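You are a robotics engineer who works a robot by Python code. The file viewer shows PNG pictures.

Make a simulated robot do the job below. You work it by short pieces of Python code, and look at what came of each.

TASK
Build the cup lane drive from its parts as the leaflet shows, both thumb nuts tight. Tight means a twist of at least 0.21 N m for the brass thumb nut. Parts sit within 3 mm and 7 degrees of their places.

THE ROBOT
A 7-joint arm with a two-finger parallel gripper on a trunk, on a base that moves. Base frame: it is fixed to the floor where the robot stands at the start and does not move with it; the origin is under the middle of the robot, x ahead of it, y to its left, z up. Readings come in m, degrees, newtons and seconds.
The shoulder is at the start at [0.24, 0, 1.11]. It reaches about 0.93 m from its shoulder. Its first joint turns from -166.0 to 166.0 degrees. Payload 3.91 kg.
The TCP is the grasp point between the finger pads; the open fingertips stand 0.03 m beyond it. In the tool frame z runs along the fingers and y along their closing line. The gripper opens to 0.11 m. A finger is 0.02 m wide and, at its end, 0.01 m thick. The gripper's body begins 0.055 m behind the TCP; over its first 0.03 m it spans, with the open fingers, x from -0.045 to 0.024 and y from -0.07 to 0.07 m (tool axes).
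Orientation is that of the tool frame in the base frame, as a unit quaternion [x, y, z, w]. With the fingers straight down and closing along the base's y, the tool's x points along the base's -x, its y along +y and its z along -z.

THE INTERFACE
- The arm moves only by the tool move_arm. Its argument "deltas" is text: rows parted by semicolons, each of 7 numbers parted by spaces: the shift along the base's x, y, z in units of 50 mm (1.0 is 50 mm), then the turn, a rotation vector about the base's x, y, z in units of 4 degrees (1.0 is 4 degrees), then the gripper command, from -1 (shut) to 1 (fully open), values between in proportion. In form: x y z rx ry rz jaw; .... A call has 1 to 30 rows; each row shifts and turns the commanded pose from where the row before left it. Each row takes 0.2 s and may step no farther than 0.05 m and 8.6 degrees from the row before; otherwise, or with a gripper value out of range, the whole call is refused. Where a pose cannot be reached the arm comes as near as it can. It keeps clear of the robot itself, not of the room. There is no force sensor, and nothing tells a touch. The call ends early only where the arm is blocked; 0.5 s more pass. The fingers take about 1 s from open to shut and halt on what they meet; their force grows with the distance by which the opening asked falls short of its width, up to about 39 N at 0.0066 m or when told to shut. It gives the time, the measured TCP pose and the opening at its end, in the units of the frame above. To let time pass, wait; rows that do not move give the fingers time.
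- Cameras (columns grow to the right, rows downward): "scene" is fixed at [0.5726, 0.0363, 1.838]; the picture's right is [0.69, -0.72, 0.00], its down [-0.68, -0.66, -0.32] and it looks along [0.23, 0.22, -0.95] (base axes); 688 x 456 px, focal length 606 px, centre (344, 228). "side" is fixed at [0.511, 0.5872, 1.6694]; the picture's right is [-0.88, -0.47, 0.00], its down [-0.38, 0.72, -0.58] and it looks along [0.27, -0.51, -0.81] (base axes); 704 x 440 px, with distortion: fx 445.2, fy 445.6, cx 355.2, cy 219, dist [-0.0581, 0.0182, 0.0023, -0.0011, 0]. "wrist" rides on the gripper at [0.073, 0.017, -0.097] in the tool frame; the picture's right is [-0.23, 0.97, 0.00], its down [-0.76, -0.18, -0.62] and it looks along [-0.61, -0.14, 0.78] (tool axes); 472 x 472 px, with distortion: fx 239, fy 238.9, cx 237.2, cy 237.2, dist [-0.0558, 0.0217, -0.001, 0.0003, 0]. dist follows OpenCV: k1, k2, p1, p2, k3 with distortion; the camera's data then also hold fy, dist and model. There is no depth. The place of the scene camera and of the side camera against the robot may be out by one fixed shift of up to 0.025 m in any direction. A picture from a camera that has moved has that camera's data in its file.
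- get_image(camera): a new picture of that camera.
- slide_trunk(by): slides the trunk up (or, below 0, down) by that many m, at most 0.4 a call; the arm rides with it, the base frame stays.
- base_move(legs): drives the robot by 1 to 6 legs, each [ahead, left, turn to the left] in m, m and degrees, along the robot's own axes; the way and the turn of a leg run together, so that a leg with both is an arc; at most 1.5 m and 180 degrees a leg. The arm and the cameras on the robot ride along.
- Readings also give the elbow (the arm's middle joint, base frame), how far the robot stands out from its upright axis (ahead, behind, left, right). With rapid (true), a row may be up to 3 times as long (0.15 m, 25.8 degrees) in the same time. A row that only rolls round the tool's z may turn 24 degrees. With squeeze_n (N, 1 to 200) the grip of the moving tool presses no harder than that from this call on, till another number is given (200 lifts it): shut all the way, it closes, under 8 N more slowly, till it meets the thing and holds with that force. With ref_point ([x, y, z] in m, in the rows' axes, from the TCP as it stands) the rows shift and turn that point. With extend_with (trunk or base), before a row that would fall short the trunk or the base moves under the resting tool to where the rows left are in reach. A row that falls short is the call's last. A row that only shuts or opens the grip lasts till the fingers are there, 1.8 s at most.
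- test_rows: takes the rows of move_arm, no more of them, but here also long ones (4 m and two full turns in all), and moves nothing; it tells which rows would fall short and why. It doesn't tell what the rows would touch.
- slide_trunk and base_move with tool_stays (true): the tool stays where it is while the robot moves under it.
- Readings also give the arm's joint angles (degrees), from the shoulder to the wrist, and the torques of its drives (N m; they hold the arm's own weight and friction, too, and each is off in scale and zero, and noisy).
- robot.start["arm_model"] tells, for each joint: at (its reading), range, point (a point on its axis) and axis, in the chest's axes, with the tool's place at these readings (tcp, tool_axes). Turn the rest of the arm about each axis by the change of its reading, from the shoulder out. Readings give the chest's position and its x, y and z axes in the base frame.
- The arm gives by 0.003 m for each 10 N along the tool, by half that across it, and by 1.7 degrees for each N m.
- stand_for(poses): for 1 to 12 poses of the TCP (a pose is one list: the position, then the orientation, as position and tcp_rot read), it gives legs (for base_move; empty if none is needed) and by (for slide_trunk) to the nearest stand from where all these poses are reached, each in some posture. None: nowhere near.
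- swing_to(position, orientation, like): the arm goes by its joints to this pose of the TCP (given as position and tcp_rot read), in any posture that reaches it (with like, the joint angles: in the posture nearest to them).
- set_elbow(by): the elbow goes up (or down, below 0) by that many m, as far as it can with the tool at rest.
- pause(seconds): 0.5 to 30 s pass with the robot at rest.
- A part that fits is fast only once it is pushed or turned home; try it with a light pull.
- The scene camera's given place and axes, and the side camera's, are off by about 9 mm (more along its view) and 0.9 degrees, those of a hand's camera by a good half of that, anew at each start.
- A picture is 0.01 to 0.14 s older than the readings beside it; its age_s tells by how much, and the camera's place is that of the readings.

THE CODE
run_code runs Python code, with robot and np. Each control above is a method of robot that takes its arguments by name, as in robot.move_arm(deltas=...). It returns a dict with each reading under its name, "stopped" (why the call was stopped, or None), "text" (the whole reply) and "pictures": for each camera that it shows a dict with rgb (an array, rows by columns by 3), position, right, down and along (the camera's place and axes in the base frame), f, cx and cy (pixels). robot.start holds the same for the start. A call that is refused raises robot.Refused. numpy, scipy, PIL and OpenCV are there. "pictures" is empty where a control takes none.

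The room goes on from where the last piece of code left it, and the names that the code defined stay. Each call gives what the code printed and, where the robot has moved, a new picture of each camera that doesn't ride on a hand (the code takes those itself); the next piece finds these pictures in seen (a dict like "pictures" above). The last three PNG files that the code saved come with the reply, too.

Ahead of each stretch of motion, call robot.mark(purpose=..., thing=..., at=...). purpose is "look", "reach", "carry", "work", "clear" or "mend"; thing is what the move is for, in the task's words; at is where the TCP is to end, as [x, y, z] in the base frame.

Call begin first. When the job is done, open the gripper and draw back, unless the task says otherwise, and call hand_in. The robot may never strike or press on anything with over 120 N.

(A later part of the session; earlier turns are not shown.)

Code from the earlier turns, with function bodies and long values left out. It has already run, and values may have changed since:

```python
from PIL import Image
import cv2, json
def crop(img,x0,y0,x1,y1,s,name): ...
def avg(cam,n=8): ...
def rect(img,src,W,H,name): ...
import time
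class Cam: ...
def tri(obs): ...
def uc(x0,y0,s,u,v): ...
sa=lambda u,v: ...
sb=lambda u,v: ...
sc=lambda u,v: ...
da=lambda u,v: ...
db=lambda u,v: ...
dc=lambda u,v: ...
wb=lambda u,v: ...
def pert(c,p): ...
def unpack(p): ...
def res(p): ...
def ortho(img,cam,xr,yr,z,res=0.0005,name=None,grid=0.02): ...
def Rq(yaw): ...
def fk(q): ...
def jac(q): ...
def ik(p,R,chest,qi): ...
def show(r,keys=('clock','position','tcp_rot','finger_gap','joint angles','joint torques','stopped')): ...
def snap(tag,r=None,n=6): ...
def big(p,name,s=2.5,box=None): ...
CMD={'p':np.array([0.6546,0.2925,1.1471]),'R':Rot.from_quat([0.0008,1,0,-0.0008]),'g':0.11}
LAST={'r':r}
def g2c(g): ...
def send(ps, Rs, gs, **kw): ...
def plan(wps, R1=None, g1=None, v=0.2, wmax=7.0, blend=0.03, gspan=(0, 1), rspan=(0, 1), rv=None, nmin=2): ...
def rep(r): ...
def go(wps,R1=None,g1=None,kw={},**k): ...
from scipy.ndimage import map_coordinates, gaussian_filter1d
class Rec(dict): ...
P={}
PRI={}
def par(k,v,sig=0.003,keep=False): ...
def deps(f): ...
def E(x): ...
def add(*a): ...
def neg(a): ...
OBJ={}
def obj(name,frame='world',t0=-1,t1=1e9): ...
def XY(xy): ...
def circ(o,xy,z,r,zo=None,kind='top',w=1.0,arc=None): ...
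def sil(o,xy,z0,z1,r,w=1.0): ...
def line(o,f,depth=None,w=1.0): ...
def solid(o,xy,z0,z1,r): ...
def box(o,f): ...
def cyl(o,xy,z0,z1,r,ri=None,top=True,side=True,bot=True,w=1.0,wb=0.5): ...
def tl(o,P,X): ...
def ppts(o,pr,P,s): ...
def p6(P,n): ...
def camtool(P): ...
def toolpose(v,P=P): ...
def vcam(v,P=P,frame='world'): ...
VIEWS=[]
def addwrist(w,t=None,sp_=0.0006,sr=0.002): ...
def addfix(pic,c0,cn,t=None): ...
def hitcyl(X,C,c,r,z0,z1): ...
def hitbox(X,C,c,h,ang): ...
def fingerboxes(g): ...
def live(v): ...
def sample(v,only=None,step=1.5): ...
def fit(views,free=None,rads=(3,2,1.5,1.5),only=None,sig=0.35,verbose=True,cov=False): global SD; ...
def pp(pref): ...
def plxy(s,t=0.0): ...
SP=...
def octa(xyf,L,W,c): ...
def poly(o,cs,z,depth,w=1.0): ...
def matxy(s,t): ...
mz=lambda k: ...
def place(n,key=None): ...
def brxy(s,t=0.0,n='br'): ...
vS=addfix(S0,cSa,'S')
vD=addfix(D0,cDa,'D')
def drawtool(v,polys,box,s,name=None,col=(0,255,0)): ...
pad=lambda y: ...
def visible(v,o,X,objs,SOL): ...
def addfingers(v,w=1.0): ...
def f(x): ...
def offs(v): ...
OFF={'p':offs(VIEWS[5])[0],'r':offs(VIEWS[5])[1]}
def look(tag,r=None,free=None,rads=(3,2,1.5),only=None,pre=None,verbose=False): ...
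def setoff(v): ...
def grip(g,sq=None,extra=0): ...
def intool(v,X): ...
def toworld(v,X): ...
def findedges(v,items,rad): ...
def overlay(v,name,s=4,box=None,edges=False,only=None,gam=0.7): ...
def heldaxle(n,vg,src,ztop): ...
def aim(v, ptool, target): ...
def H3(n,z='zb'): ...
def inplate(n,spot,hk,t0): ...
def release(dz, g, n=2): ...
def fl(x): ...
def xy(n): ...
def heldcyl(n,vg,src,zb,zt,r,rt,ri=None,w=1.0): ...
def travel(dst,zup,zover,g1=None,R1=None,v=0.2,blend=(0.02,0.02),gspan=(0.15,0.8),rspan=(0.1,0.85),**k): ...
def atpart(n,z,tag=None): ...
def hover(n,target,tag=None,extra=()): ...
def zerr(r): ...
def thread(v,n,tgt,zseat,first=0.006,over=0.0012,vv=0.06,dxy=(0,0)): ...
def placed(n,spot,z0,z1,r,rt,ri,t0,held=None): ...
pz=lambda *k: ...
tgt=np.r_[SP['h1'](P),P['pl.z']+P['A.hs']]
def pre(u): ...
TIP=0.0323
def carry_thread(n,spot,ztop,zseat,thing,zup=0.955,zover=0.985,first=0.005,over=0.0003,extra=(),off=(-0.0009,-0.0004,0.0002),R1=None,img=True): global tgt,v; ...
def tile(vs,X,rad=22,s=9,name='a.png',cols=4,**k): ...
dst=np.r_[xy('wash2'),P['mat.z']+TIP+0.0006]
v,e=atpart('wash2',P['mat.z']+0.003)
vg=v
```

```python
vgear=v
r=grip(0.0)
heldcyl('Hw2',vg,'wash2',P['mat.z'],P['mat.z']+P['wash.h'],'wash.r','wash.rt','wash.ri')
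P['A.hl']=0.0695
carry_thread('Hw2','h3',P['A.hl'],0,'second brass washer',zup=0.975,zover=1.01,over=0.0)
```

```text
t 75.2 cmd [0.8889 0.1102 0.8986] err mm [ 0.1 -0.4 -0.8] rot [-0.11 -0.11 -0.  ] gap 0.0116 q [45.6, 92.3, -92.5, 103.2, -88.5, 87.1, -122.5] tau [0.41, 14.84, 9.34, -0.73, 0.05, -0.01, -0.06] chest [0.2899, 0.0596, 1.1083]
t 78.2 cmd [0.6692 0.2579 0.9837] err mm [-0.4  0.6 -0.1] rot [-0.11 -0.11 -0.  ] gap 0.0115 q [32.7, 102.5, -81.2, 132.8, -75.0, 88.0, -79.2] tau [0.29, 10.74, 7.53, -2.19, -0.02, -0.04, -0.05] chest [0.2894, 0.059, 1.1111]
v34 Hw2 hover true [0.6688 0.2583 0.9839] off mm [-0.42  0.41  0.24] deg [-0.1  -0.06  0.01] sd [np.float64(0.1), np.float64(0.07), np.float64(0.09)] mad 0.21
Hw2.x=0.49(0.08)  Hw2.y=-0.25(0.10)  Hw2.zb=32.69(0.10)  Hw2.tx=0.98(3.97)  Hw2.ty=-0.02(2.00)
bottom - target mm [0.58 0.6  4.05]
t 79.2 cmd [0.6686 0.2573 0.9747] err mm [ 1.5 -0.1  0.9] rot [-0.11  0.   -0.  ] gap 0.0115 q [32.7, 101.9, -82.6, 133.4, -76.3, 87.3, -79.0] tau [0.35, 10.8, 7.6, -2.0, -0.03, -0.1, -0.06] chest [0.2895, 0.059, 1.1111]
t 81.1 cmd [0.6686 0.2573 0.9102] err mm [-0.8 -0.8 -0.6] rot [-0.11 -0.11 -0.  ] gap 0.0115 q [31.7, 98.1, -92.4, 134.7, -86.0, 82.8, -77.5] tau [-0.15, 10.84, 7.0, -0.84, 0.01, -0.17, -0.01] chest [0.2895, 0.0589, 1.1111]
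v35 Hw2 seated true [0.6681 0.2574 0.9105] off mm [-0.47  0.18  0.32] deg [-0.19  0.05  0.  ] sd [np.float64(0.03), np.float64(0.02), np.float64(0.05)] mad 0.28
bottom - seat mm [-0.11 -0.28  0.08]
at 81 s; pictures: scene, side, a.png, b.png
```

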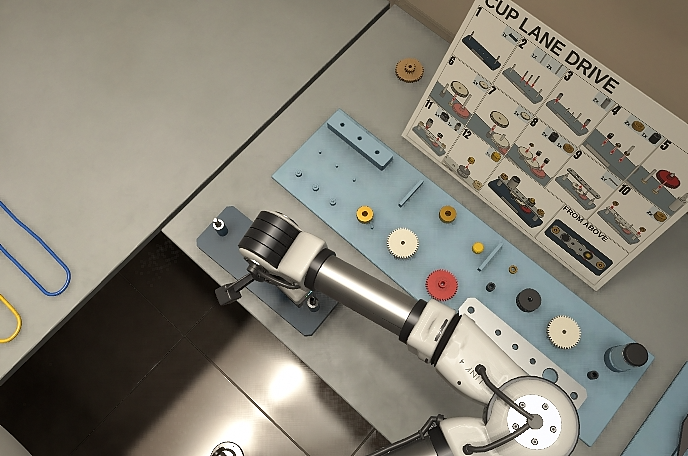

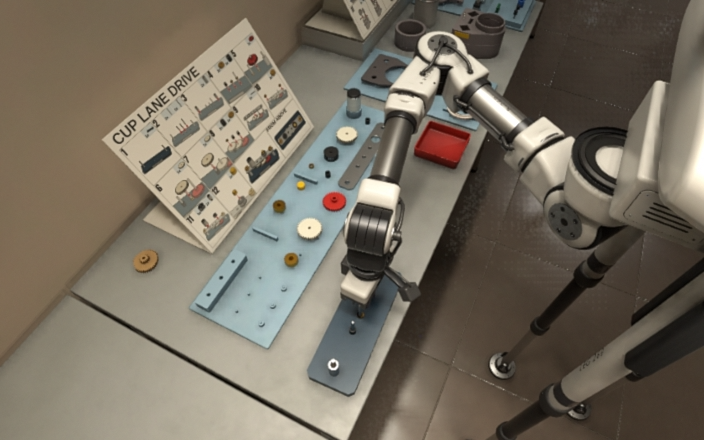

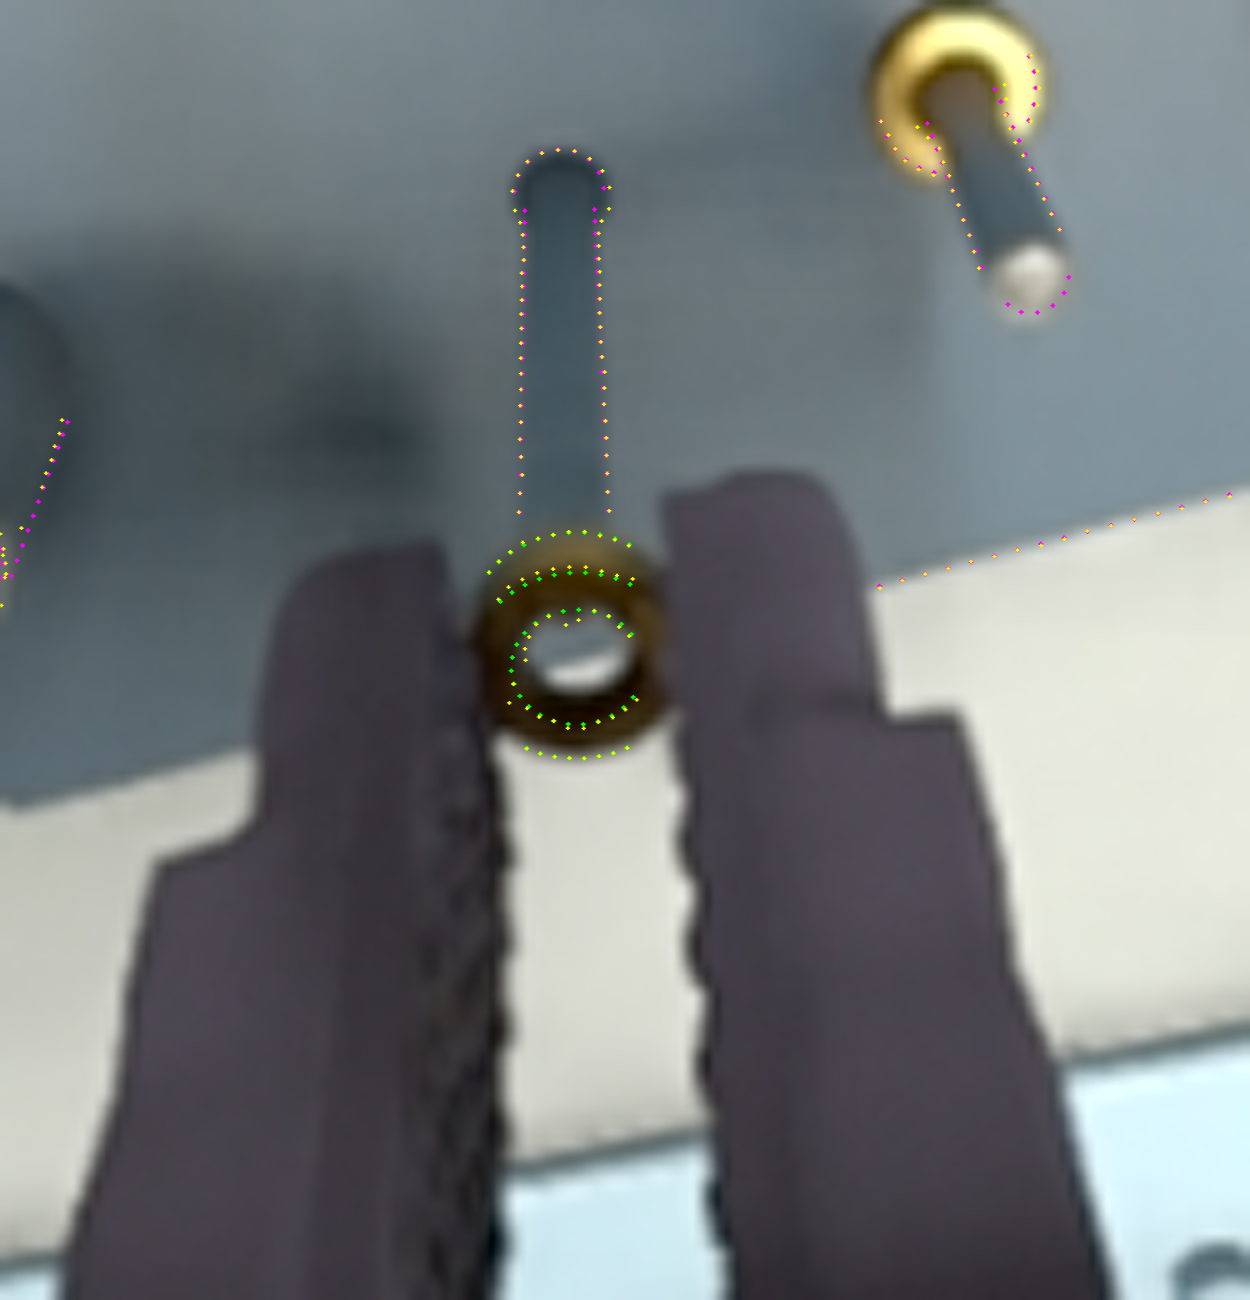

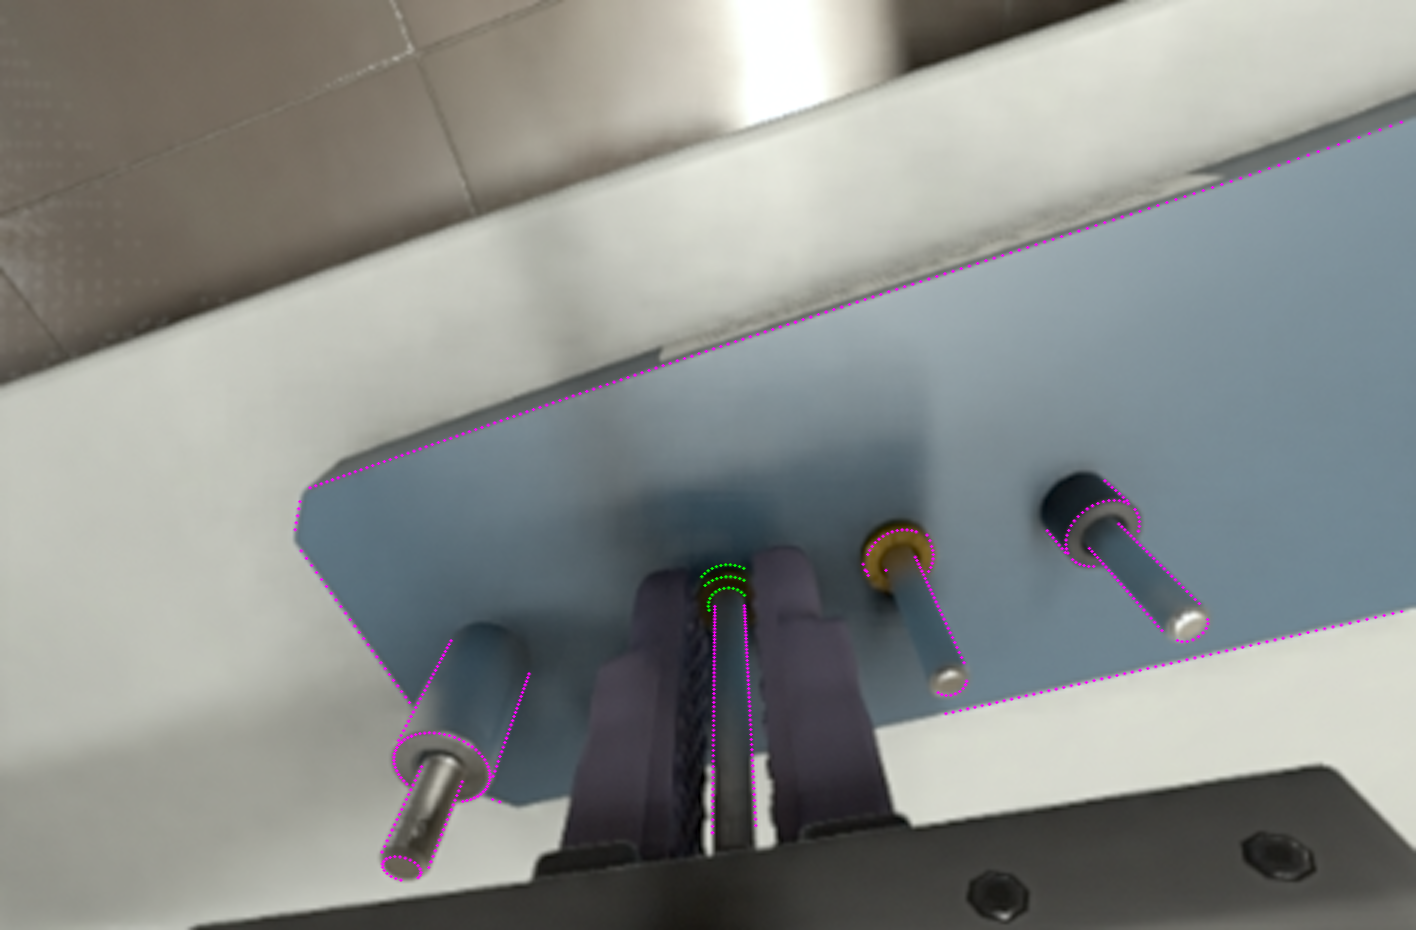

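```python
placed('Pw2','h3','pl.z',pz('wash.h'),'wash.r','wash.rt',None,v['t'],'Hw2')
# the third washer's model had slipped; start it afresh
c=vcam(vgear); X=c.onz(uc(0,0,3,405,840),P['mat.z']+0.005); print(X); P['wash3.x'],P['wash3.y']=X[:2]
X=c.onz(uc(0,0,3,468,419),P['mat.z']+0.017); print(X,xy('red'))
P['red.x'],P['red.y']=X[:2]; P['red.h']=0.017
def polar(v,ctr,z,r0=0.018,r1=0.031,frame='world',n=1440,nr=130):
    c=vcam(v,P,frame); th=np.arange(n)*2*np.pi/n; rr=np.linspace(r1,r0,nr)
    X=np.stack([ctr[0]+rr[:,None]*np.cos(th),ctr[1]+rr[:,None]*np.sin(th),np.full((nr,n),z)],-1); uv=c.proj(X).astype(np.float32)
    return cv2.remap(v['img'],uv[...,0],uv[...,1],cv2.INTER_CUBIC),th,rr
rows=[]
for vv,n,z in [(vgear,'red',0.007),(vgear,'gw1',0.017),(VIEWS[5],'gw1',0.017),(vS,'gw1',0.017),(vS,'gw2',0.017),(vS,'red',0.007)]:
    a,th,rr=polar(vv,xy(n),P['mat.z']+z); rows.append(np.clip(a,0,255).astype(np.uint8)); rows.append(np.zeros((6,1440,3),np.uint8))
    s=a[np.argmin(abs(rr-0.0252)),:,0]; F_=np.abs(np.fft.rfft(s-s.mean())); k=np.argsort(-F_[20:80])[:3]+20; print(vv['n'],n,k,np.round(F_[k]))
Image.fromarray(np.vstack(rows)).save('a.png')
crop(vgear['rgb'],0,200,160,310,9,'b.png')
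```

```text
[0.9396 0.0112 0.8709]
[0.8407 0.0791 0.8829] [0.8406 0.0784]
v33 red [39 41 38] [13037.  8306.  7559.]
v33 gw1 [40 41 39] [43498. 13929.  7728.]
v5 gw1 [40 39 42] [20744.  7505.  5835.]
v0 gw1 [40 39 49] [51164. 13818.  9196.]
v0 gw2 [40 41 39] [56143. 11694.  8817.]
v0 red [40 39 38] [17723. 11917. 11487.]
at 81 s; pictures: a.png, b.png
```

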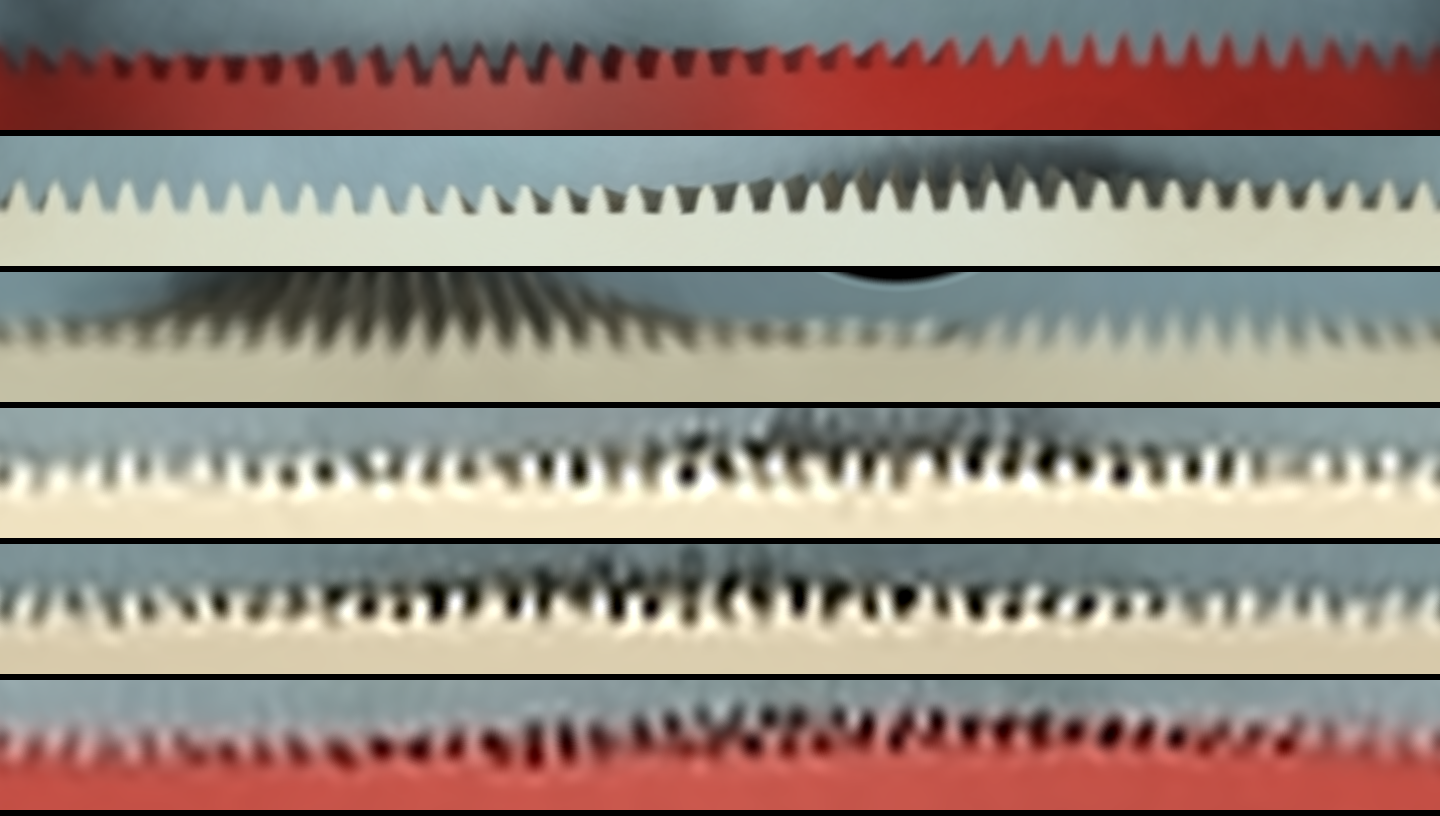

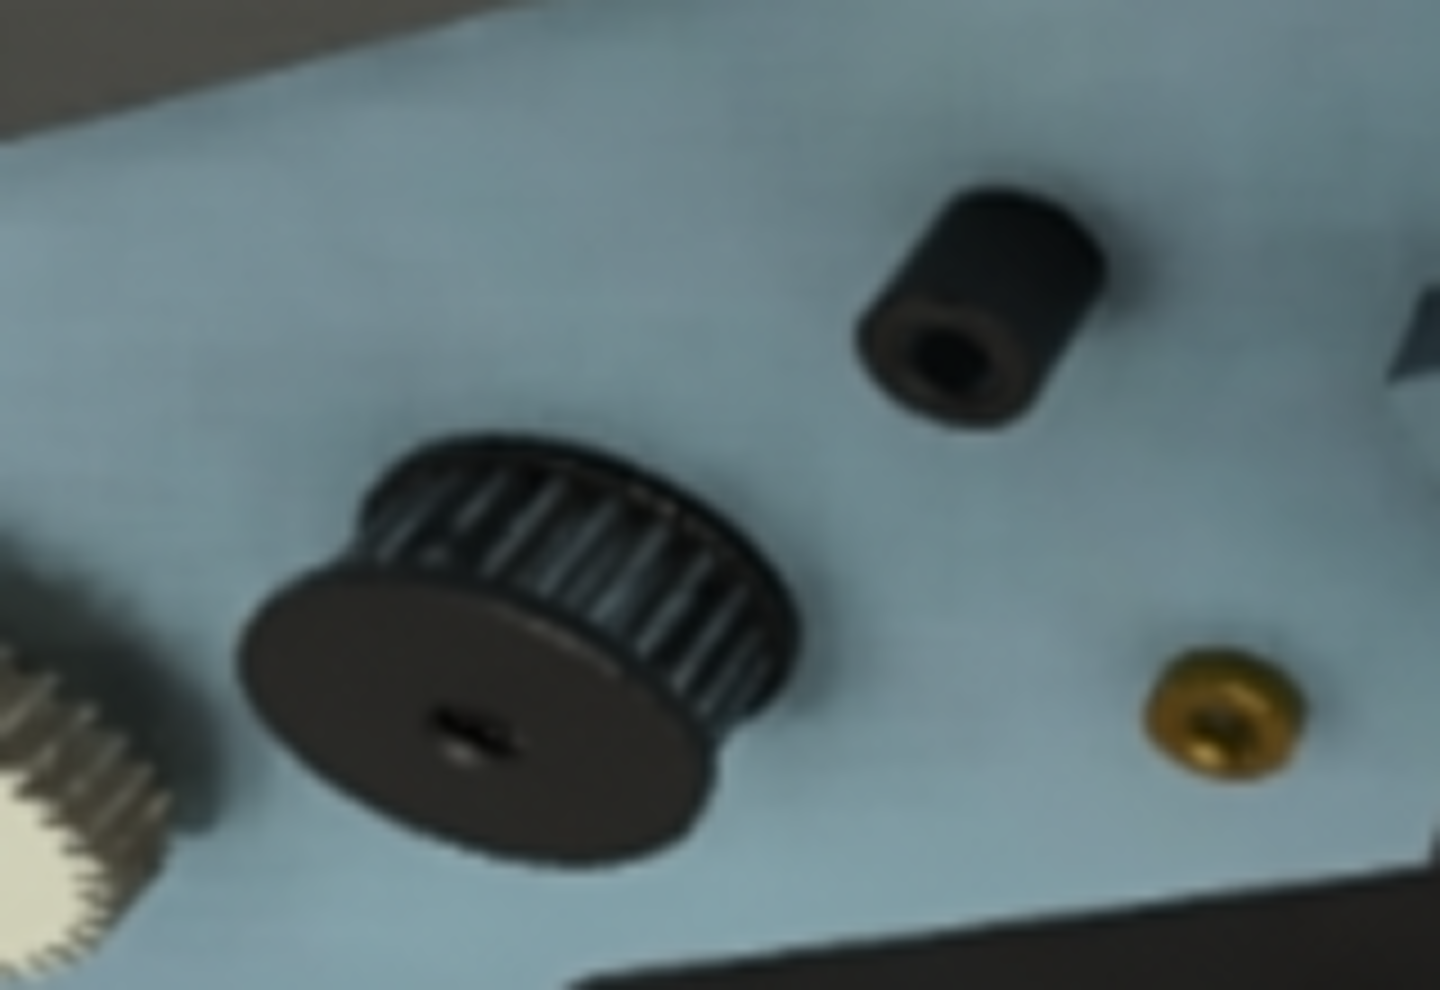

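```python
_pp0=ppts
def ppts(o,pr,P,s):
    if pr['t']=='fun': return tl(o,P,pr['g'](P,s))
    return _pp0(o,pr,P,s)
_sample0=sample
def sample(v,only=None,step=1.5):
    objs=live(v); saved={}
    for o in objs:
        fs=[p for p in o['prims'] if p['t']=='fun']
        if fs: saved[o['name']]=(o['prims'],fs); o['prims']=[p for p in o['prims'] if p['t']!='fun']
    try: out=_sample0(v,only,step)
    finally:
        for n,(pr,fs) in saved.items(): OBJ[n]['prims']=pr
    if not saved: return out
    SOL=[]
    for o in objs:
        for s in o['solids']:
            if s['t']=='cyl': SOL.append((o,'cyl',(s['xy'](P),s['r'](P),s['z0'](P),s['z1'](P))))
            else: SOL.append((o,'box',s['f'](P)))
    H,W=v['img'].shape[:2]
    for n,(prs,fs) in saved.items():
        o=OBJ[n]
        if only is not None and n not in only: continue
        cam=vcam(v,P,o['frame'])
        for pr in fs:
            s,s2,s3=pr['samp']()
            X=ppts(o,pr,P,s); q=(X-cam.C)@cam.R.T
            ok=(q[:,2]>0.02)&(np.hypot(q[:,0],q[:,1])<1.6*q[:,2])
            uv=cam.proj(X); tg=cam.proj(ppts(o,pr,P,s2))-uv; tg/=np.linalg.norm(tg,axis=1)[:,None]+1e-15
            nr=np.stack([tg[:,1],-tg[:,0]],-1)
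            ok&=(uv[:,0]>4)&(uv[:,0]<W-5)&(uv[:,1]>4)&(uv[:,1]<H-5)
            if v['kind']=='wrist': ok&=uv[:,1]<308-(uv[:,0]-62)*0.14-np.where((uv[:,0]<95)|(uv[:,0]>415),14,5)
            ok&=np.abs(((cam.proj(ppts(o,pr,P,s3))-uv)*nr).sum(1))>4.5   # teeth are resolved
            if ok.any(): ok[ok]=visible(v,o,X[ok],objs,SOL)
            if ok.any(): out.append(dict(o=o,pr=pr,s=s[ok],uv=uv[ok],n=nr[ok],X=X[ok]))
    return out
par('g.hw',0.00080,0.0002); par('g.root',0.02344,0.0003)
def gearprim(o,c,z,ph,w=1.0,N=40):
    c=XY(c); z=E(z); ph=E(ph)
    def g(P,s):
        k,sg,t=s[:,0],s[:,1],s[:,2]; C=c(P)
        r=np.where(sg==0,P['g.root'],0.025+t)
        a=ph(P)+k*2*np.pi/N+np.where(sg==0,np.pi/N+t/0.0234,sg*(P['g.hw']-0.36*t)/r)
        return np.stack([C[0]+r*np.cos(a),C[1]+r*np.sin(a),np.full_like(r,z(P))],-1)
    def samp():
        s=np.array([(k,sg,t) for k in range(N) for sg,t in((-1,-0.0004),(1,-0.0004),(-1,0.0003),(1,0.0003),(0,0.0))],float)
        s3=s+np.where(s[:,1:2]==0,[0,0,0],[1,0,0])
        return s,s+[0,0,1e-6],s3
    o['prims'].append(dict(t='fun',g=g,samp=samp,w=w))
def gearinit(v,ctr,z,frame='world',chan=lambda a:a[...,0],span=0.0012,mask=None):
    # coarse search of centre and phase by the 40th harmonic at the pitch circle
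    c=vcam(v,P,frame); th=np.arange(720)*2*np.pi/720; best=(0,)
    im=np.ascontiguousarray(chan(v['img']).astype(np.float32))
    for dx in np.arange(-span,span+1e-6,0.0001):
        for dy in np.arange(-span,span+1e-6,0.0001):
            X=np.stack([ctr[0]+dx+0.0249*np.cos(th),ctr[1]+dy+0.0249*np.sin(th),np.full_like(th,z)],-1); uv=c.proj(X).astype(np.float32)
            s=cv2.remap(im,uv[None,:,0],uv[None,:,1],cv2.INTER_CUBIC)[0]; s=s-gaussian_filter1d(s,12,mode='wrap')
            if mask is not None: s=s*mask(th)
            f=(s*np.exp(1j*40*th)).mean()
            if abs(f)>best[0]: best=(abs(f),ctr[0]+dx,ctr[1]+dy,np.angle(f)/40)
    return best
P['red.t']=0.008; PRI['red.t']=(0.008,0.001)
b=gearinit(vgear,xy('red'),P['mat.z']+0.008); print(b,xy('red')); P['red.x'],P['red.y']=b[1:3]; par('red.ph',b[3],0.05)
b=gearinit(vgear,xy('gw1'),P['mat.z']+P['gw.z']); print(b,xy('gw1')); P['gw1.x'],P['gw1.y']=b[1:3]; par('gw1.ph',b[3],0.05)
o=OBJ['red']; o['prims']=[]; o['solids']=[]; par('red.ri',0.0031,0.001)
gearprim(o,'red',mz('red.t'),'red.ph',0.7); circ(o,'red',mz('red.h'),'red.ri',None,'hole',0.5); circ(o,'red',mz('red.h'),'red.rh',mz('red.t'),'top',0.3); circ(o,'red',mz('red.t'),'red.rh',mz('red.h'),'bot',0.5)
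solid(o,'red','mat.z',mz('red.t'),0.0263); solid(o,'red','mat.z',mz('red.h'),'red.rh')
o=OBJ['gw1']; gearprim(o,'gw1',mz('gw.z'),'gw1.ph'); o['solids']=[]; solid(o,'gw1',mz(0.004),mz('gw.z'),0.0263)
t=time.time(); fit(VIEWS,rads=(1.5,1.2)); print(time.time()-t); pp('he. pl. mat. post. wash blk nut red gw g. pul br. A')
overlay(vgear,'a.png',6,(0,10,235,305),True); overlay(vgear,'b.png',8,(290,15,440,175),True)
```

```text
(np.float64(13.658076129475154), np.float64(0.840798423524073), np.float64(0.07830335283849468), np.float64(0.03306148341587312)) [0.8407 0.0791]
(np.float64(32.599601492181456), np.float64(0.84752388578524), np.float64(0.17043897553443013), np.float64(-0.06810230910900898)) [0.8474 0.1707]
rad 1.5 n 19655 mad px 0.187 N 392
rad 1.2 n 19379 mad px 0.182 N 392
16.63159728050232
he.x=-1.21(0.09)  he.rx=7.58(0.41)  he.y=-3.51(0.09)  he.ry=-2.66(0.66)  he.z=1.37(0.22)  he.rz=-4.56(0.56)  he.f=-0.80(0.56)  he.cx=244.98(122.80)  he.cy=16.11(201.43)  pl.x=664.24(0.10)  pl.y=303.06(0.10)  pl.a=76.11(0.59)  pl.z=877.66(0.27)  pl.L=124.98(0.10)  pl.W=44.97(0.04)  pl.c=8.01(0.03)  pl.s=100.00(0.08)  pl.h2=-12.07(0.03)  pl.d=33.75(0.03)  pl.rh=3.90(0.02)  pl.rs=3.78(0.01)  pl.hs=58.53(0.07)  mat.x=884.90(0.23)  mat.y=89.55(0.31)  mat.a=32.91(0.64)  mat.z=865.39(0.28)  mat.L=333.36(0.33)  mat.W=88.41(0.09)  post.h=36.23(0.09)  post.r=8.93(0.01)  post.ri=5.13(0.01)  wash.h=4.87(0.09)  wash.r=6.60(0.04)  wash.ri=3.97(0.02)  blk.h=13.46(0.12)  blk.r=6.33(0.03)  blk.ri=3.24(0.16)  nut.z=16.58(0.11)  nut.h=11.58(0.08)  nut.r=13.82(0.03)  nut.ri=4.92(0.03)  gw.z=16.96(0.13)  gw.r=25.50(0.00)  gw.ri=3.13(0.04)  red.h=16.50(0.39)  red.t=7.99(0.41)  red.r=25.00(0.00)  red.rh=6.22(0.06)  pul.h=17.07(0.15)  pul.r=17.83(0.08)  wash1.x=839.37(0.15)  wash1.y=356.39(0.12)  wash2.x=888.53(0.23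)  wash2.y=109.51(0.24)  wash3.x=940.17(0.36)  wash3.y=10.74(0.36)  blk1.x=904.27(0.19)  blk1.y=331.60(0.14)  blk2.x=892.07(0.28)  blk2.y=18.20(0.33)  blk3.x=892.74(0.48)  blk3.y=-184.99(0.60)  nut1.x=841.65(0.16)  nut1.y=250.36(0.14)  nut2.x=937.62(0.24)  nut2.y=149.42(0.25)  gw1.x=847.53(0.18)  gw1.y=170.46(0.20)  gw2.x=912.49(0.46)  gw2.y=-110.99(0.55)  red.x=840.76(0.22)  red.y=78.11(0.31)  pul.x=916.51(0.33)  pul.y=-40.12(0.39)  br.x=844.83(0.32)  br.y=-82.89(0.43)  br.a=31.59(1.40)  br.z=5.63(0.29)  br.L=116.12(0.17)  br.W=20.07(0.10)  br.c=8.02(0.15)  br.rs=5.82(0.10)  br.rh=4.79(0.24)  br.rm=12.44(0.34)  br.m=-55.46(0.50)  post.rt=8.60(0.01)  wash.rt=6.43(0.02)  blk.rt=6.24(0.02)  nut.rt=13.82(0.02)  pl.rst=2.95(0.02)  A.hs=43.63(0.16)  A.hl=69.86(0.18)  A1.tx=3.55(1.24)  A1.ty=1.33(1.17)  A2.tx=3.93(1.26)  A2.ty=-1.00(0.99)  A3.tx=3.39(0.94)  A3.ty=0.62(0.84)  g.hw=0.86(0.03)  g.root=23.44(0.30)  red.ph=32.74(2.08)  gw1.ph=-66.87(1.17)  red.ri=3.17(0.09)
at 81 s; pictures: a.png, b.png
```

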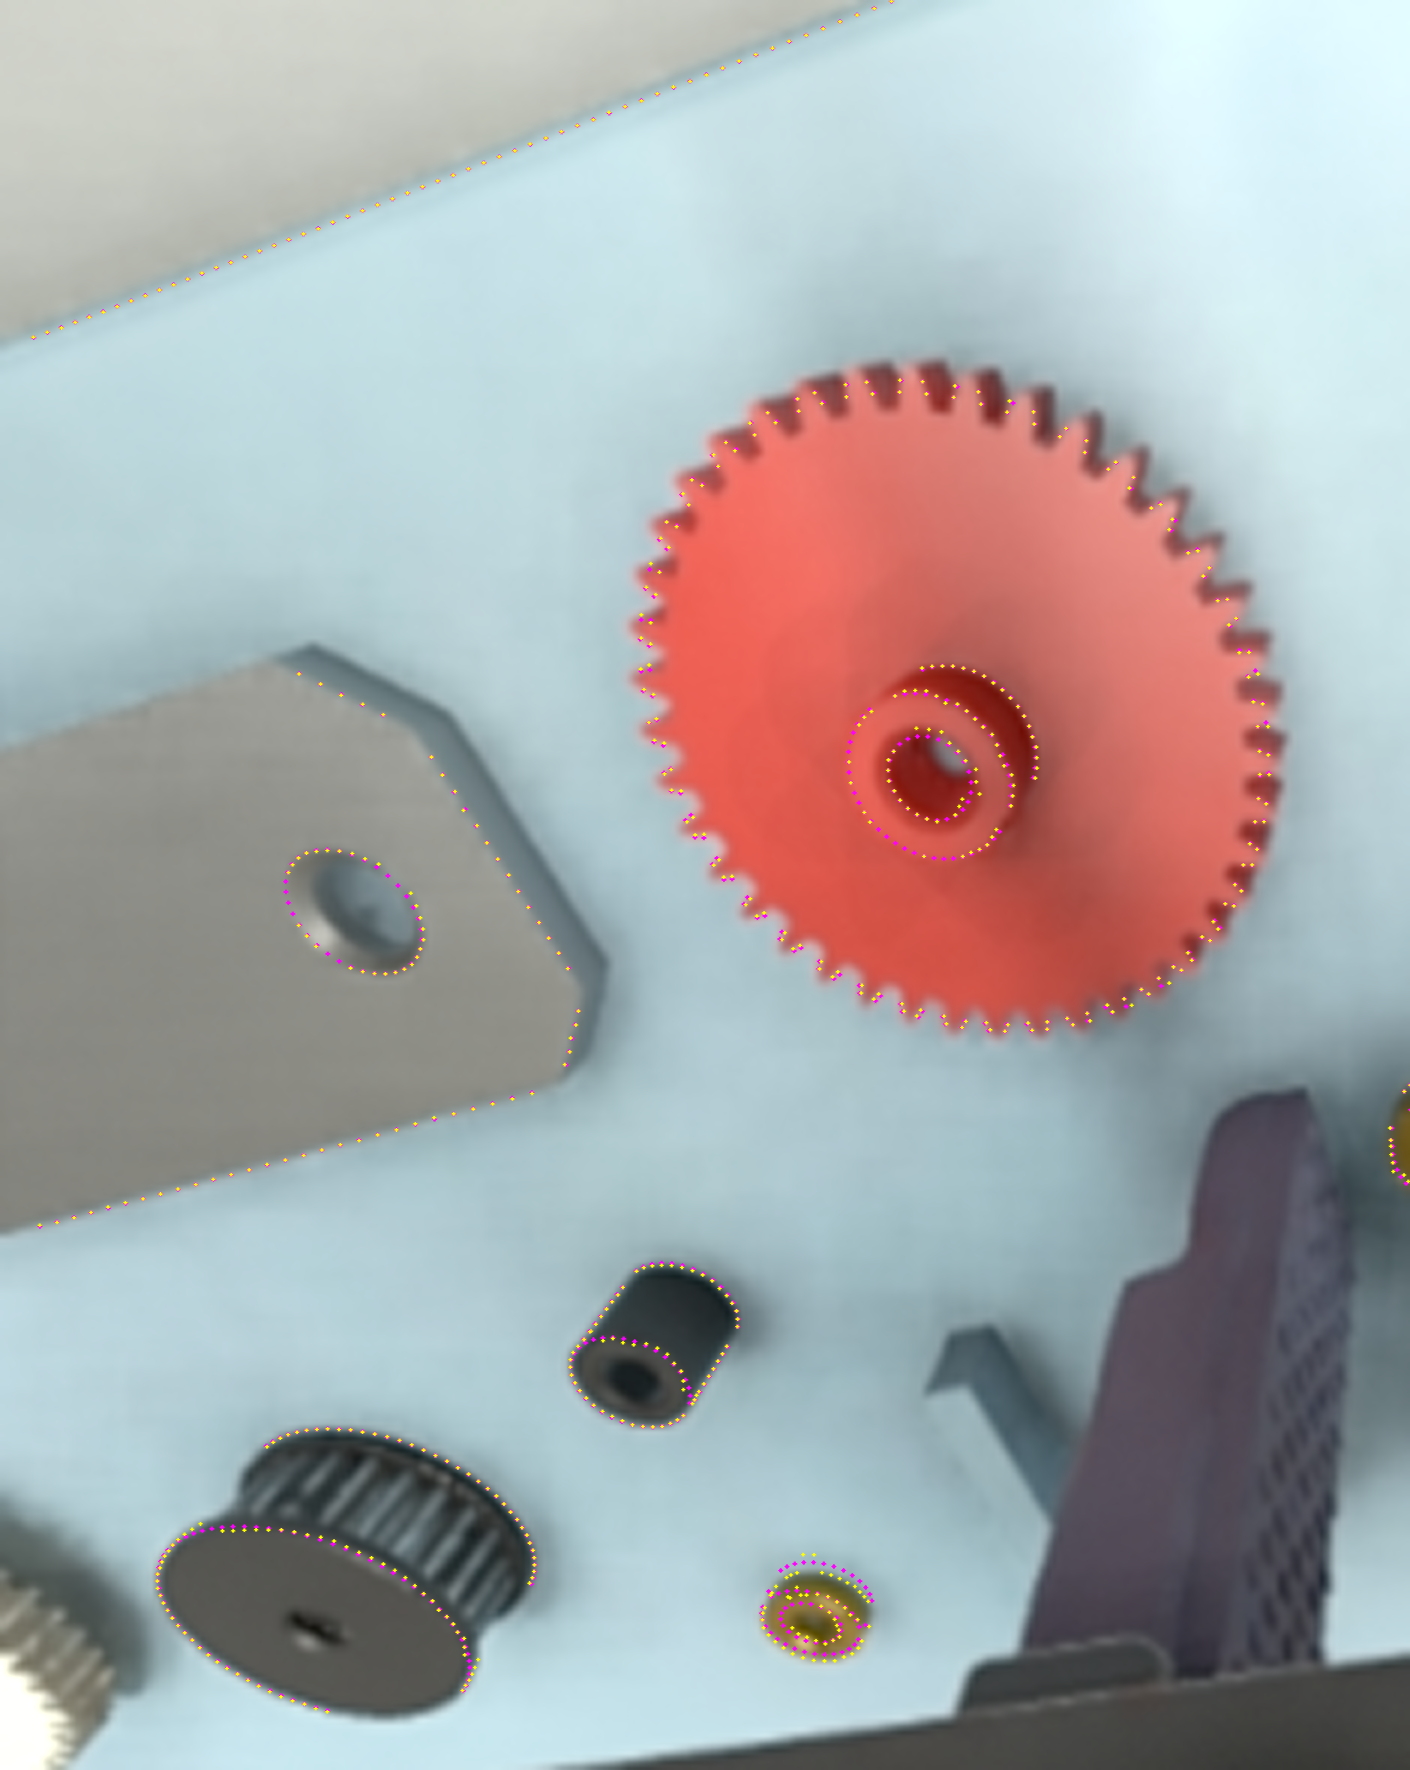

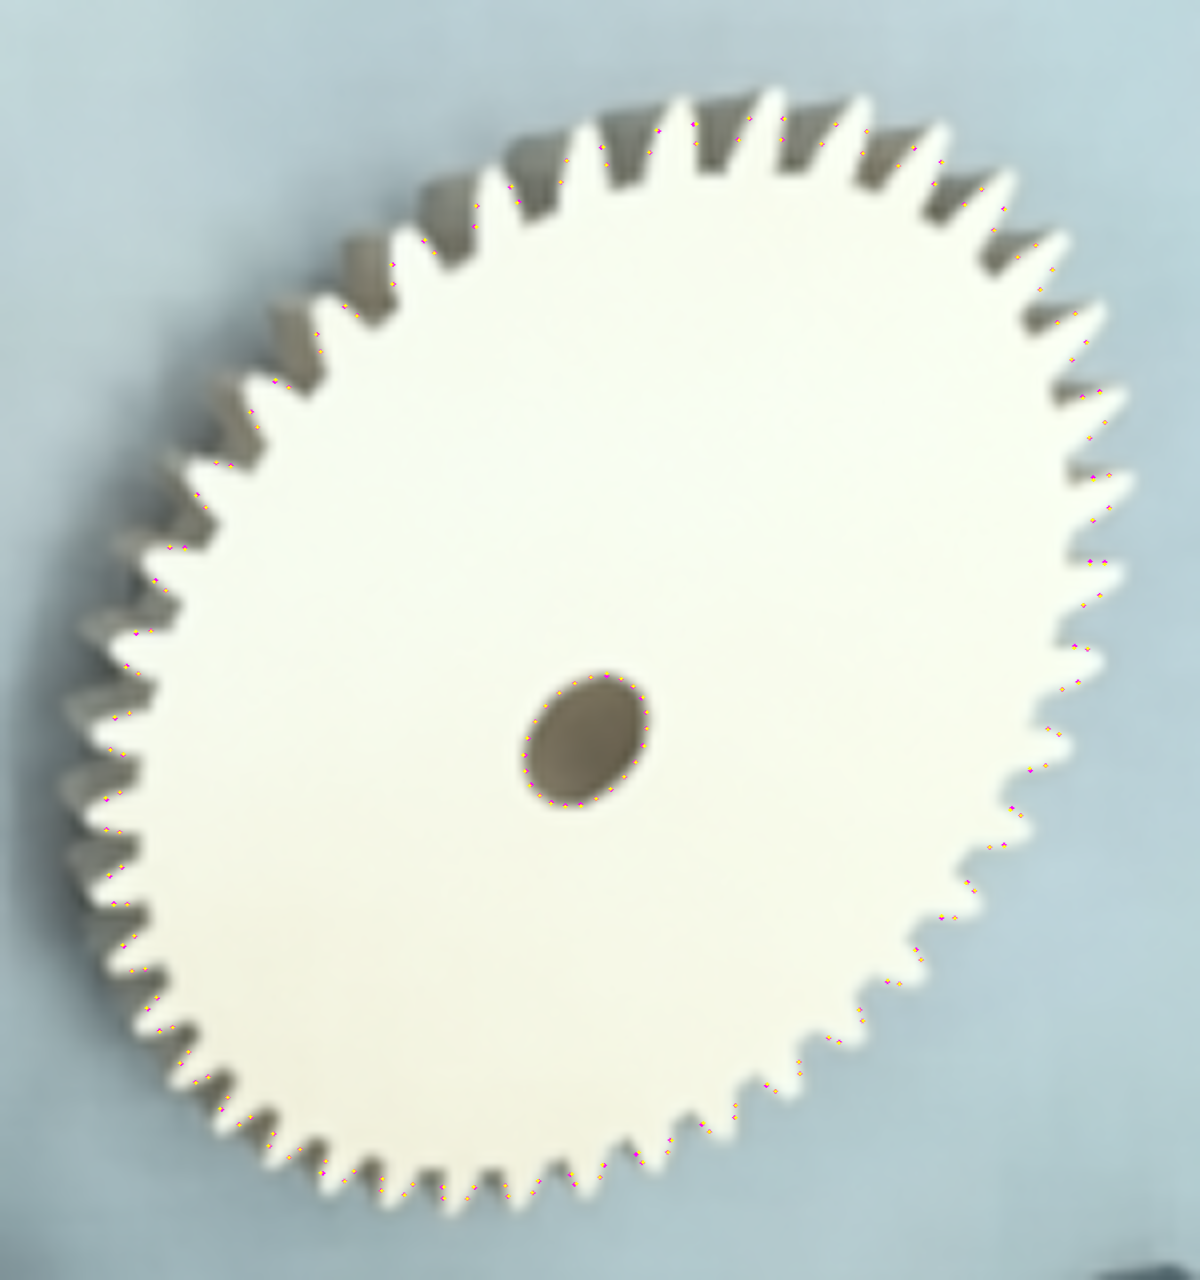

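```python
robot.mark(purpose='clear',thing='second brass washer',at=fl(np.r_[tgt[:2],0.99]))
r=release(0.0003,0.023)
dst=np.r_[xy('red'),P['mat.z']+P['red.t']+TIP+0.001]
robot.mark(purpose='reach',thing='red gear',at=fl(dst))
OFF['p']=np.array([-0.0003,-0.0005,0.0])
r=travel(dst,1.005,0.955,g1=0.026,blend=(0.015,0.025),gspan=(0.4,0.8))
v=look('red down',free=lambda k:k.startswith('red.') or k.startswith('gw1.')); vg=v
fit([vS,vD,VIEWS[4],vgear,v],free=lambda k:k.startswith('red.') or k.startswith(v['n']+'.'),rads=(1.5,1.2)); pp('red.')
e=intool(v,np.r_[xy('red'),P['mat.z']+0.012]); print(e*1000,'tips over wheel',toworld(v,[0,0,TIP])[2]-P['mat.z']-P['red.t'])
overlay(v,'b.png',8,(165,125,320,275),True); overlay(v,'c.png',3)
```

```text
t 85.3 cmd [0.8411 0.0786 0.9067] err mm [ 0.1  1.7 -0.2] rot [-0.11  0.11  0.11] gap 0.0254 q [54.1, 92.6, -91.4, 113.6, -88.2, 87.9, -120.7] tau [0.56, 13.95, 9.21, -0.46, 0.13, 0.02, -0.02] chest [0.2894, 0.059, 1.1111]
v36 red down true [0.8412 0.0789 0.9066] off mm [ 0.12  0.28 -0.03] deg [-0.06  0.19  0.09] sd [np.float64(0.13), np.float64(0.12), np.float64(0.22)] mad 0.16
rad 1.5 n 3540 mad px 0.18 N 13
rad 1.2 n 3508 mad px 0.175 N 13
red.h=16.22(0.20)  red.t=7.77(0.20)  red.r=25.00(0.00)  red.rh=6.24(0.05)  red.x=840.80(0.06)  red.y=78.04(0.07)  red.ph=33.07(1.53)  red.ri=3.23(0.07)
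[ 0.2911 -0.8315 29.2538] tips over wheel 0.001180098394123922
at 85 s; pictures: scene, side, b.png, c.png
```

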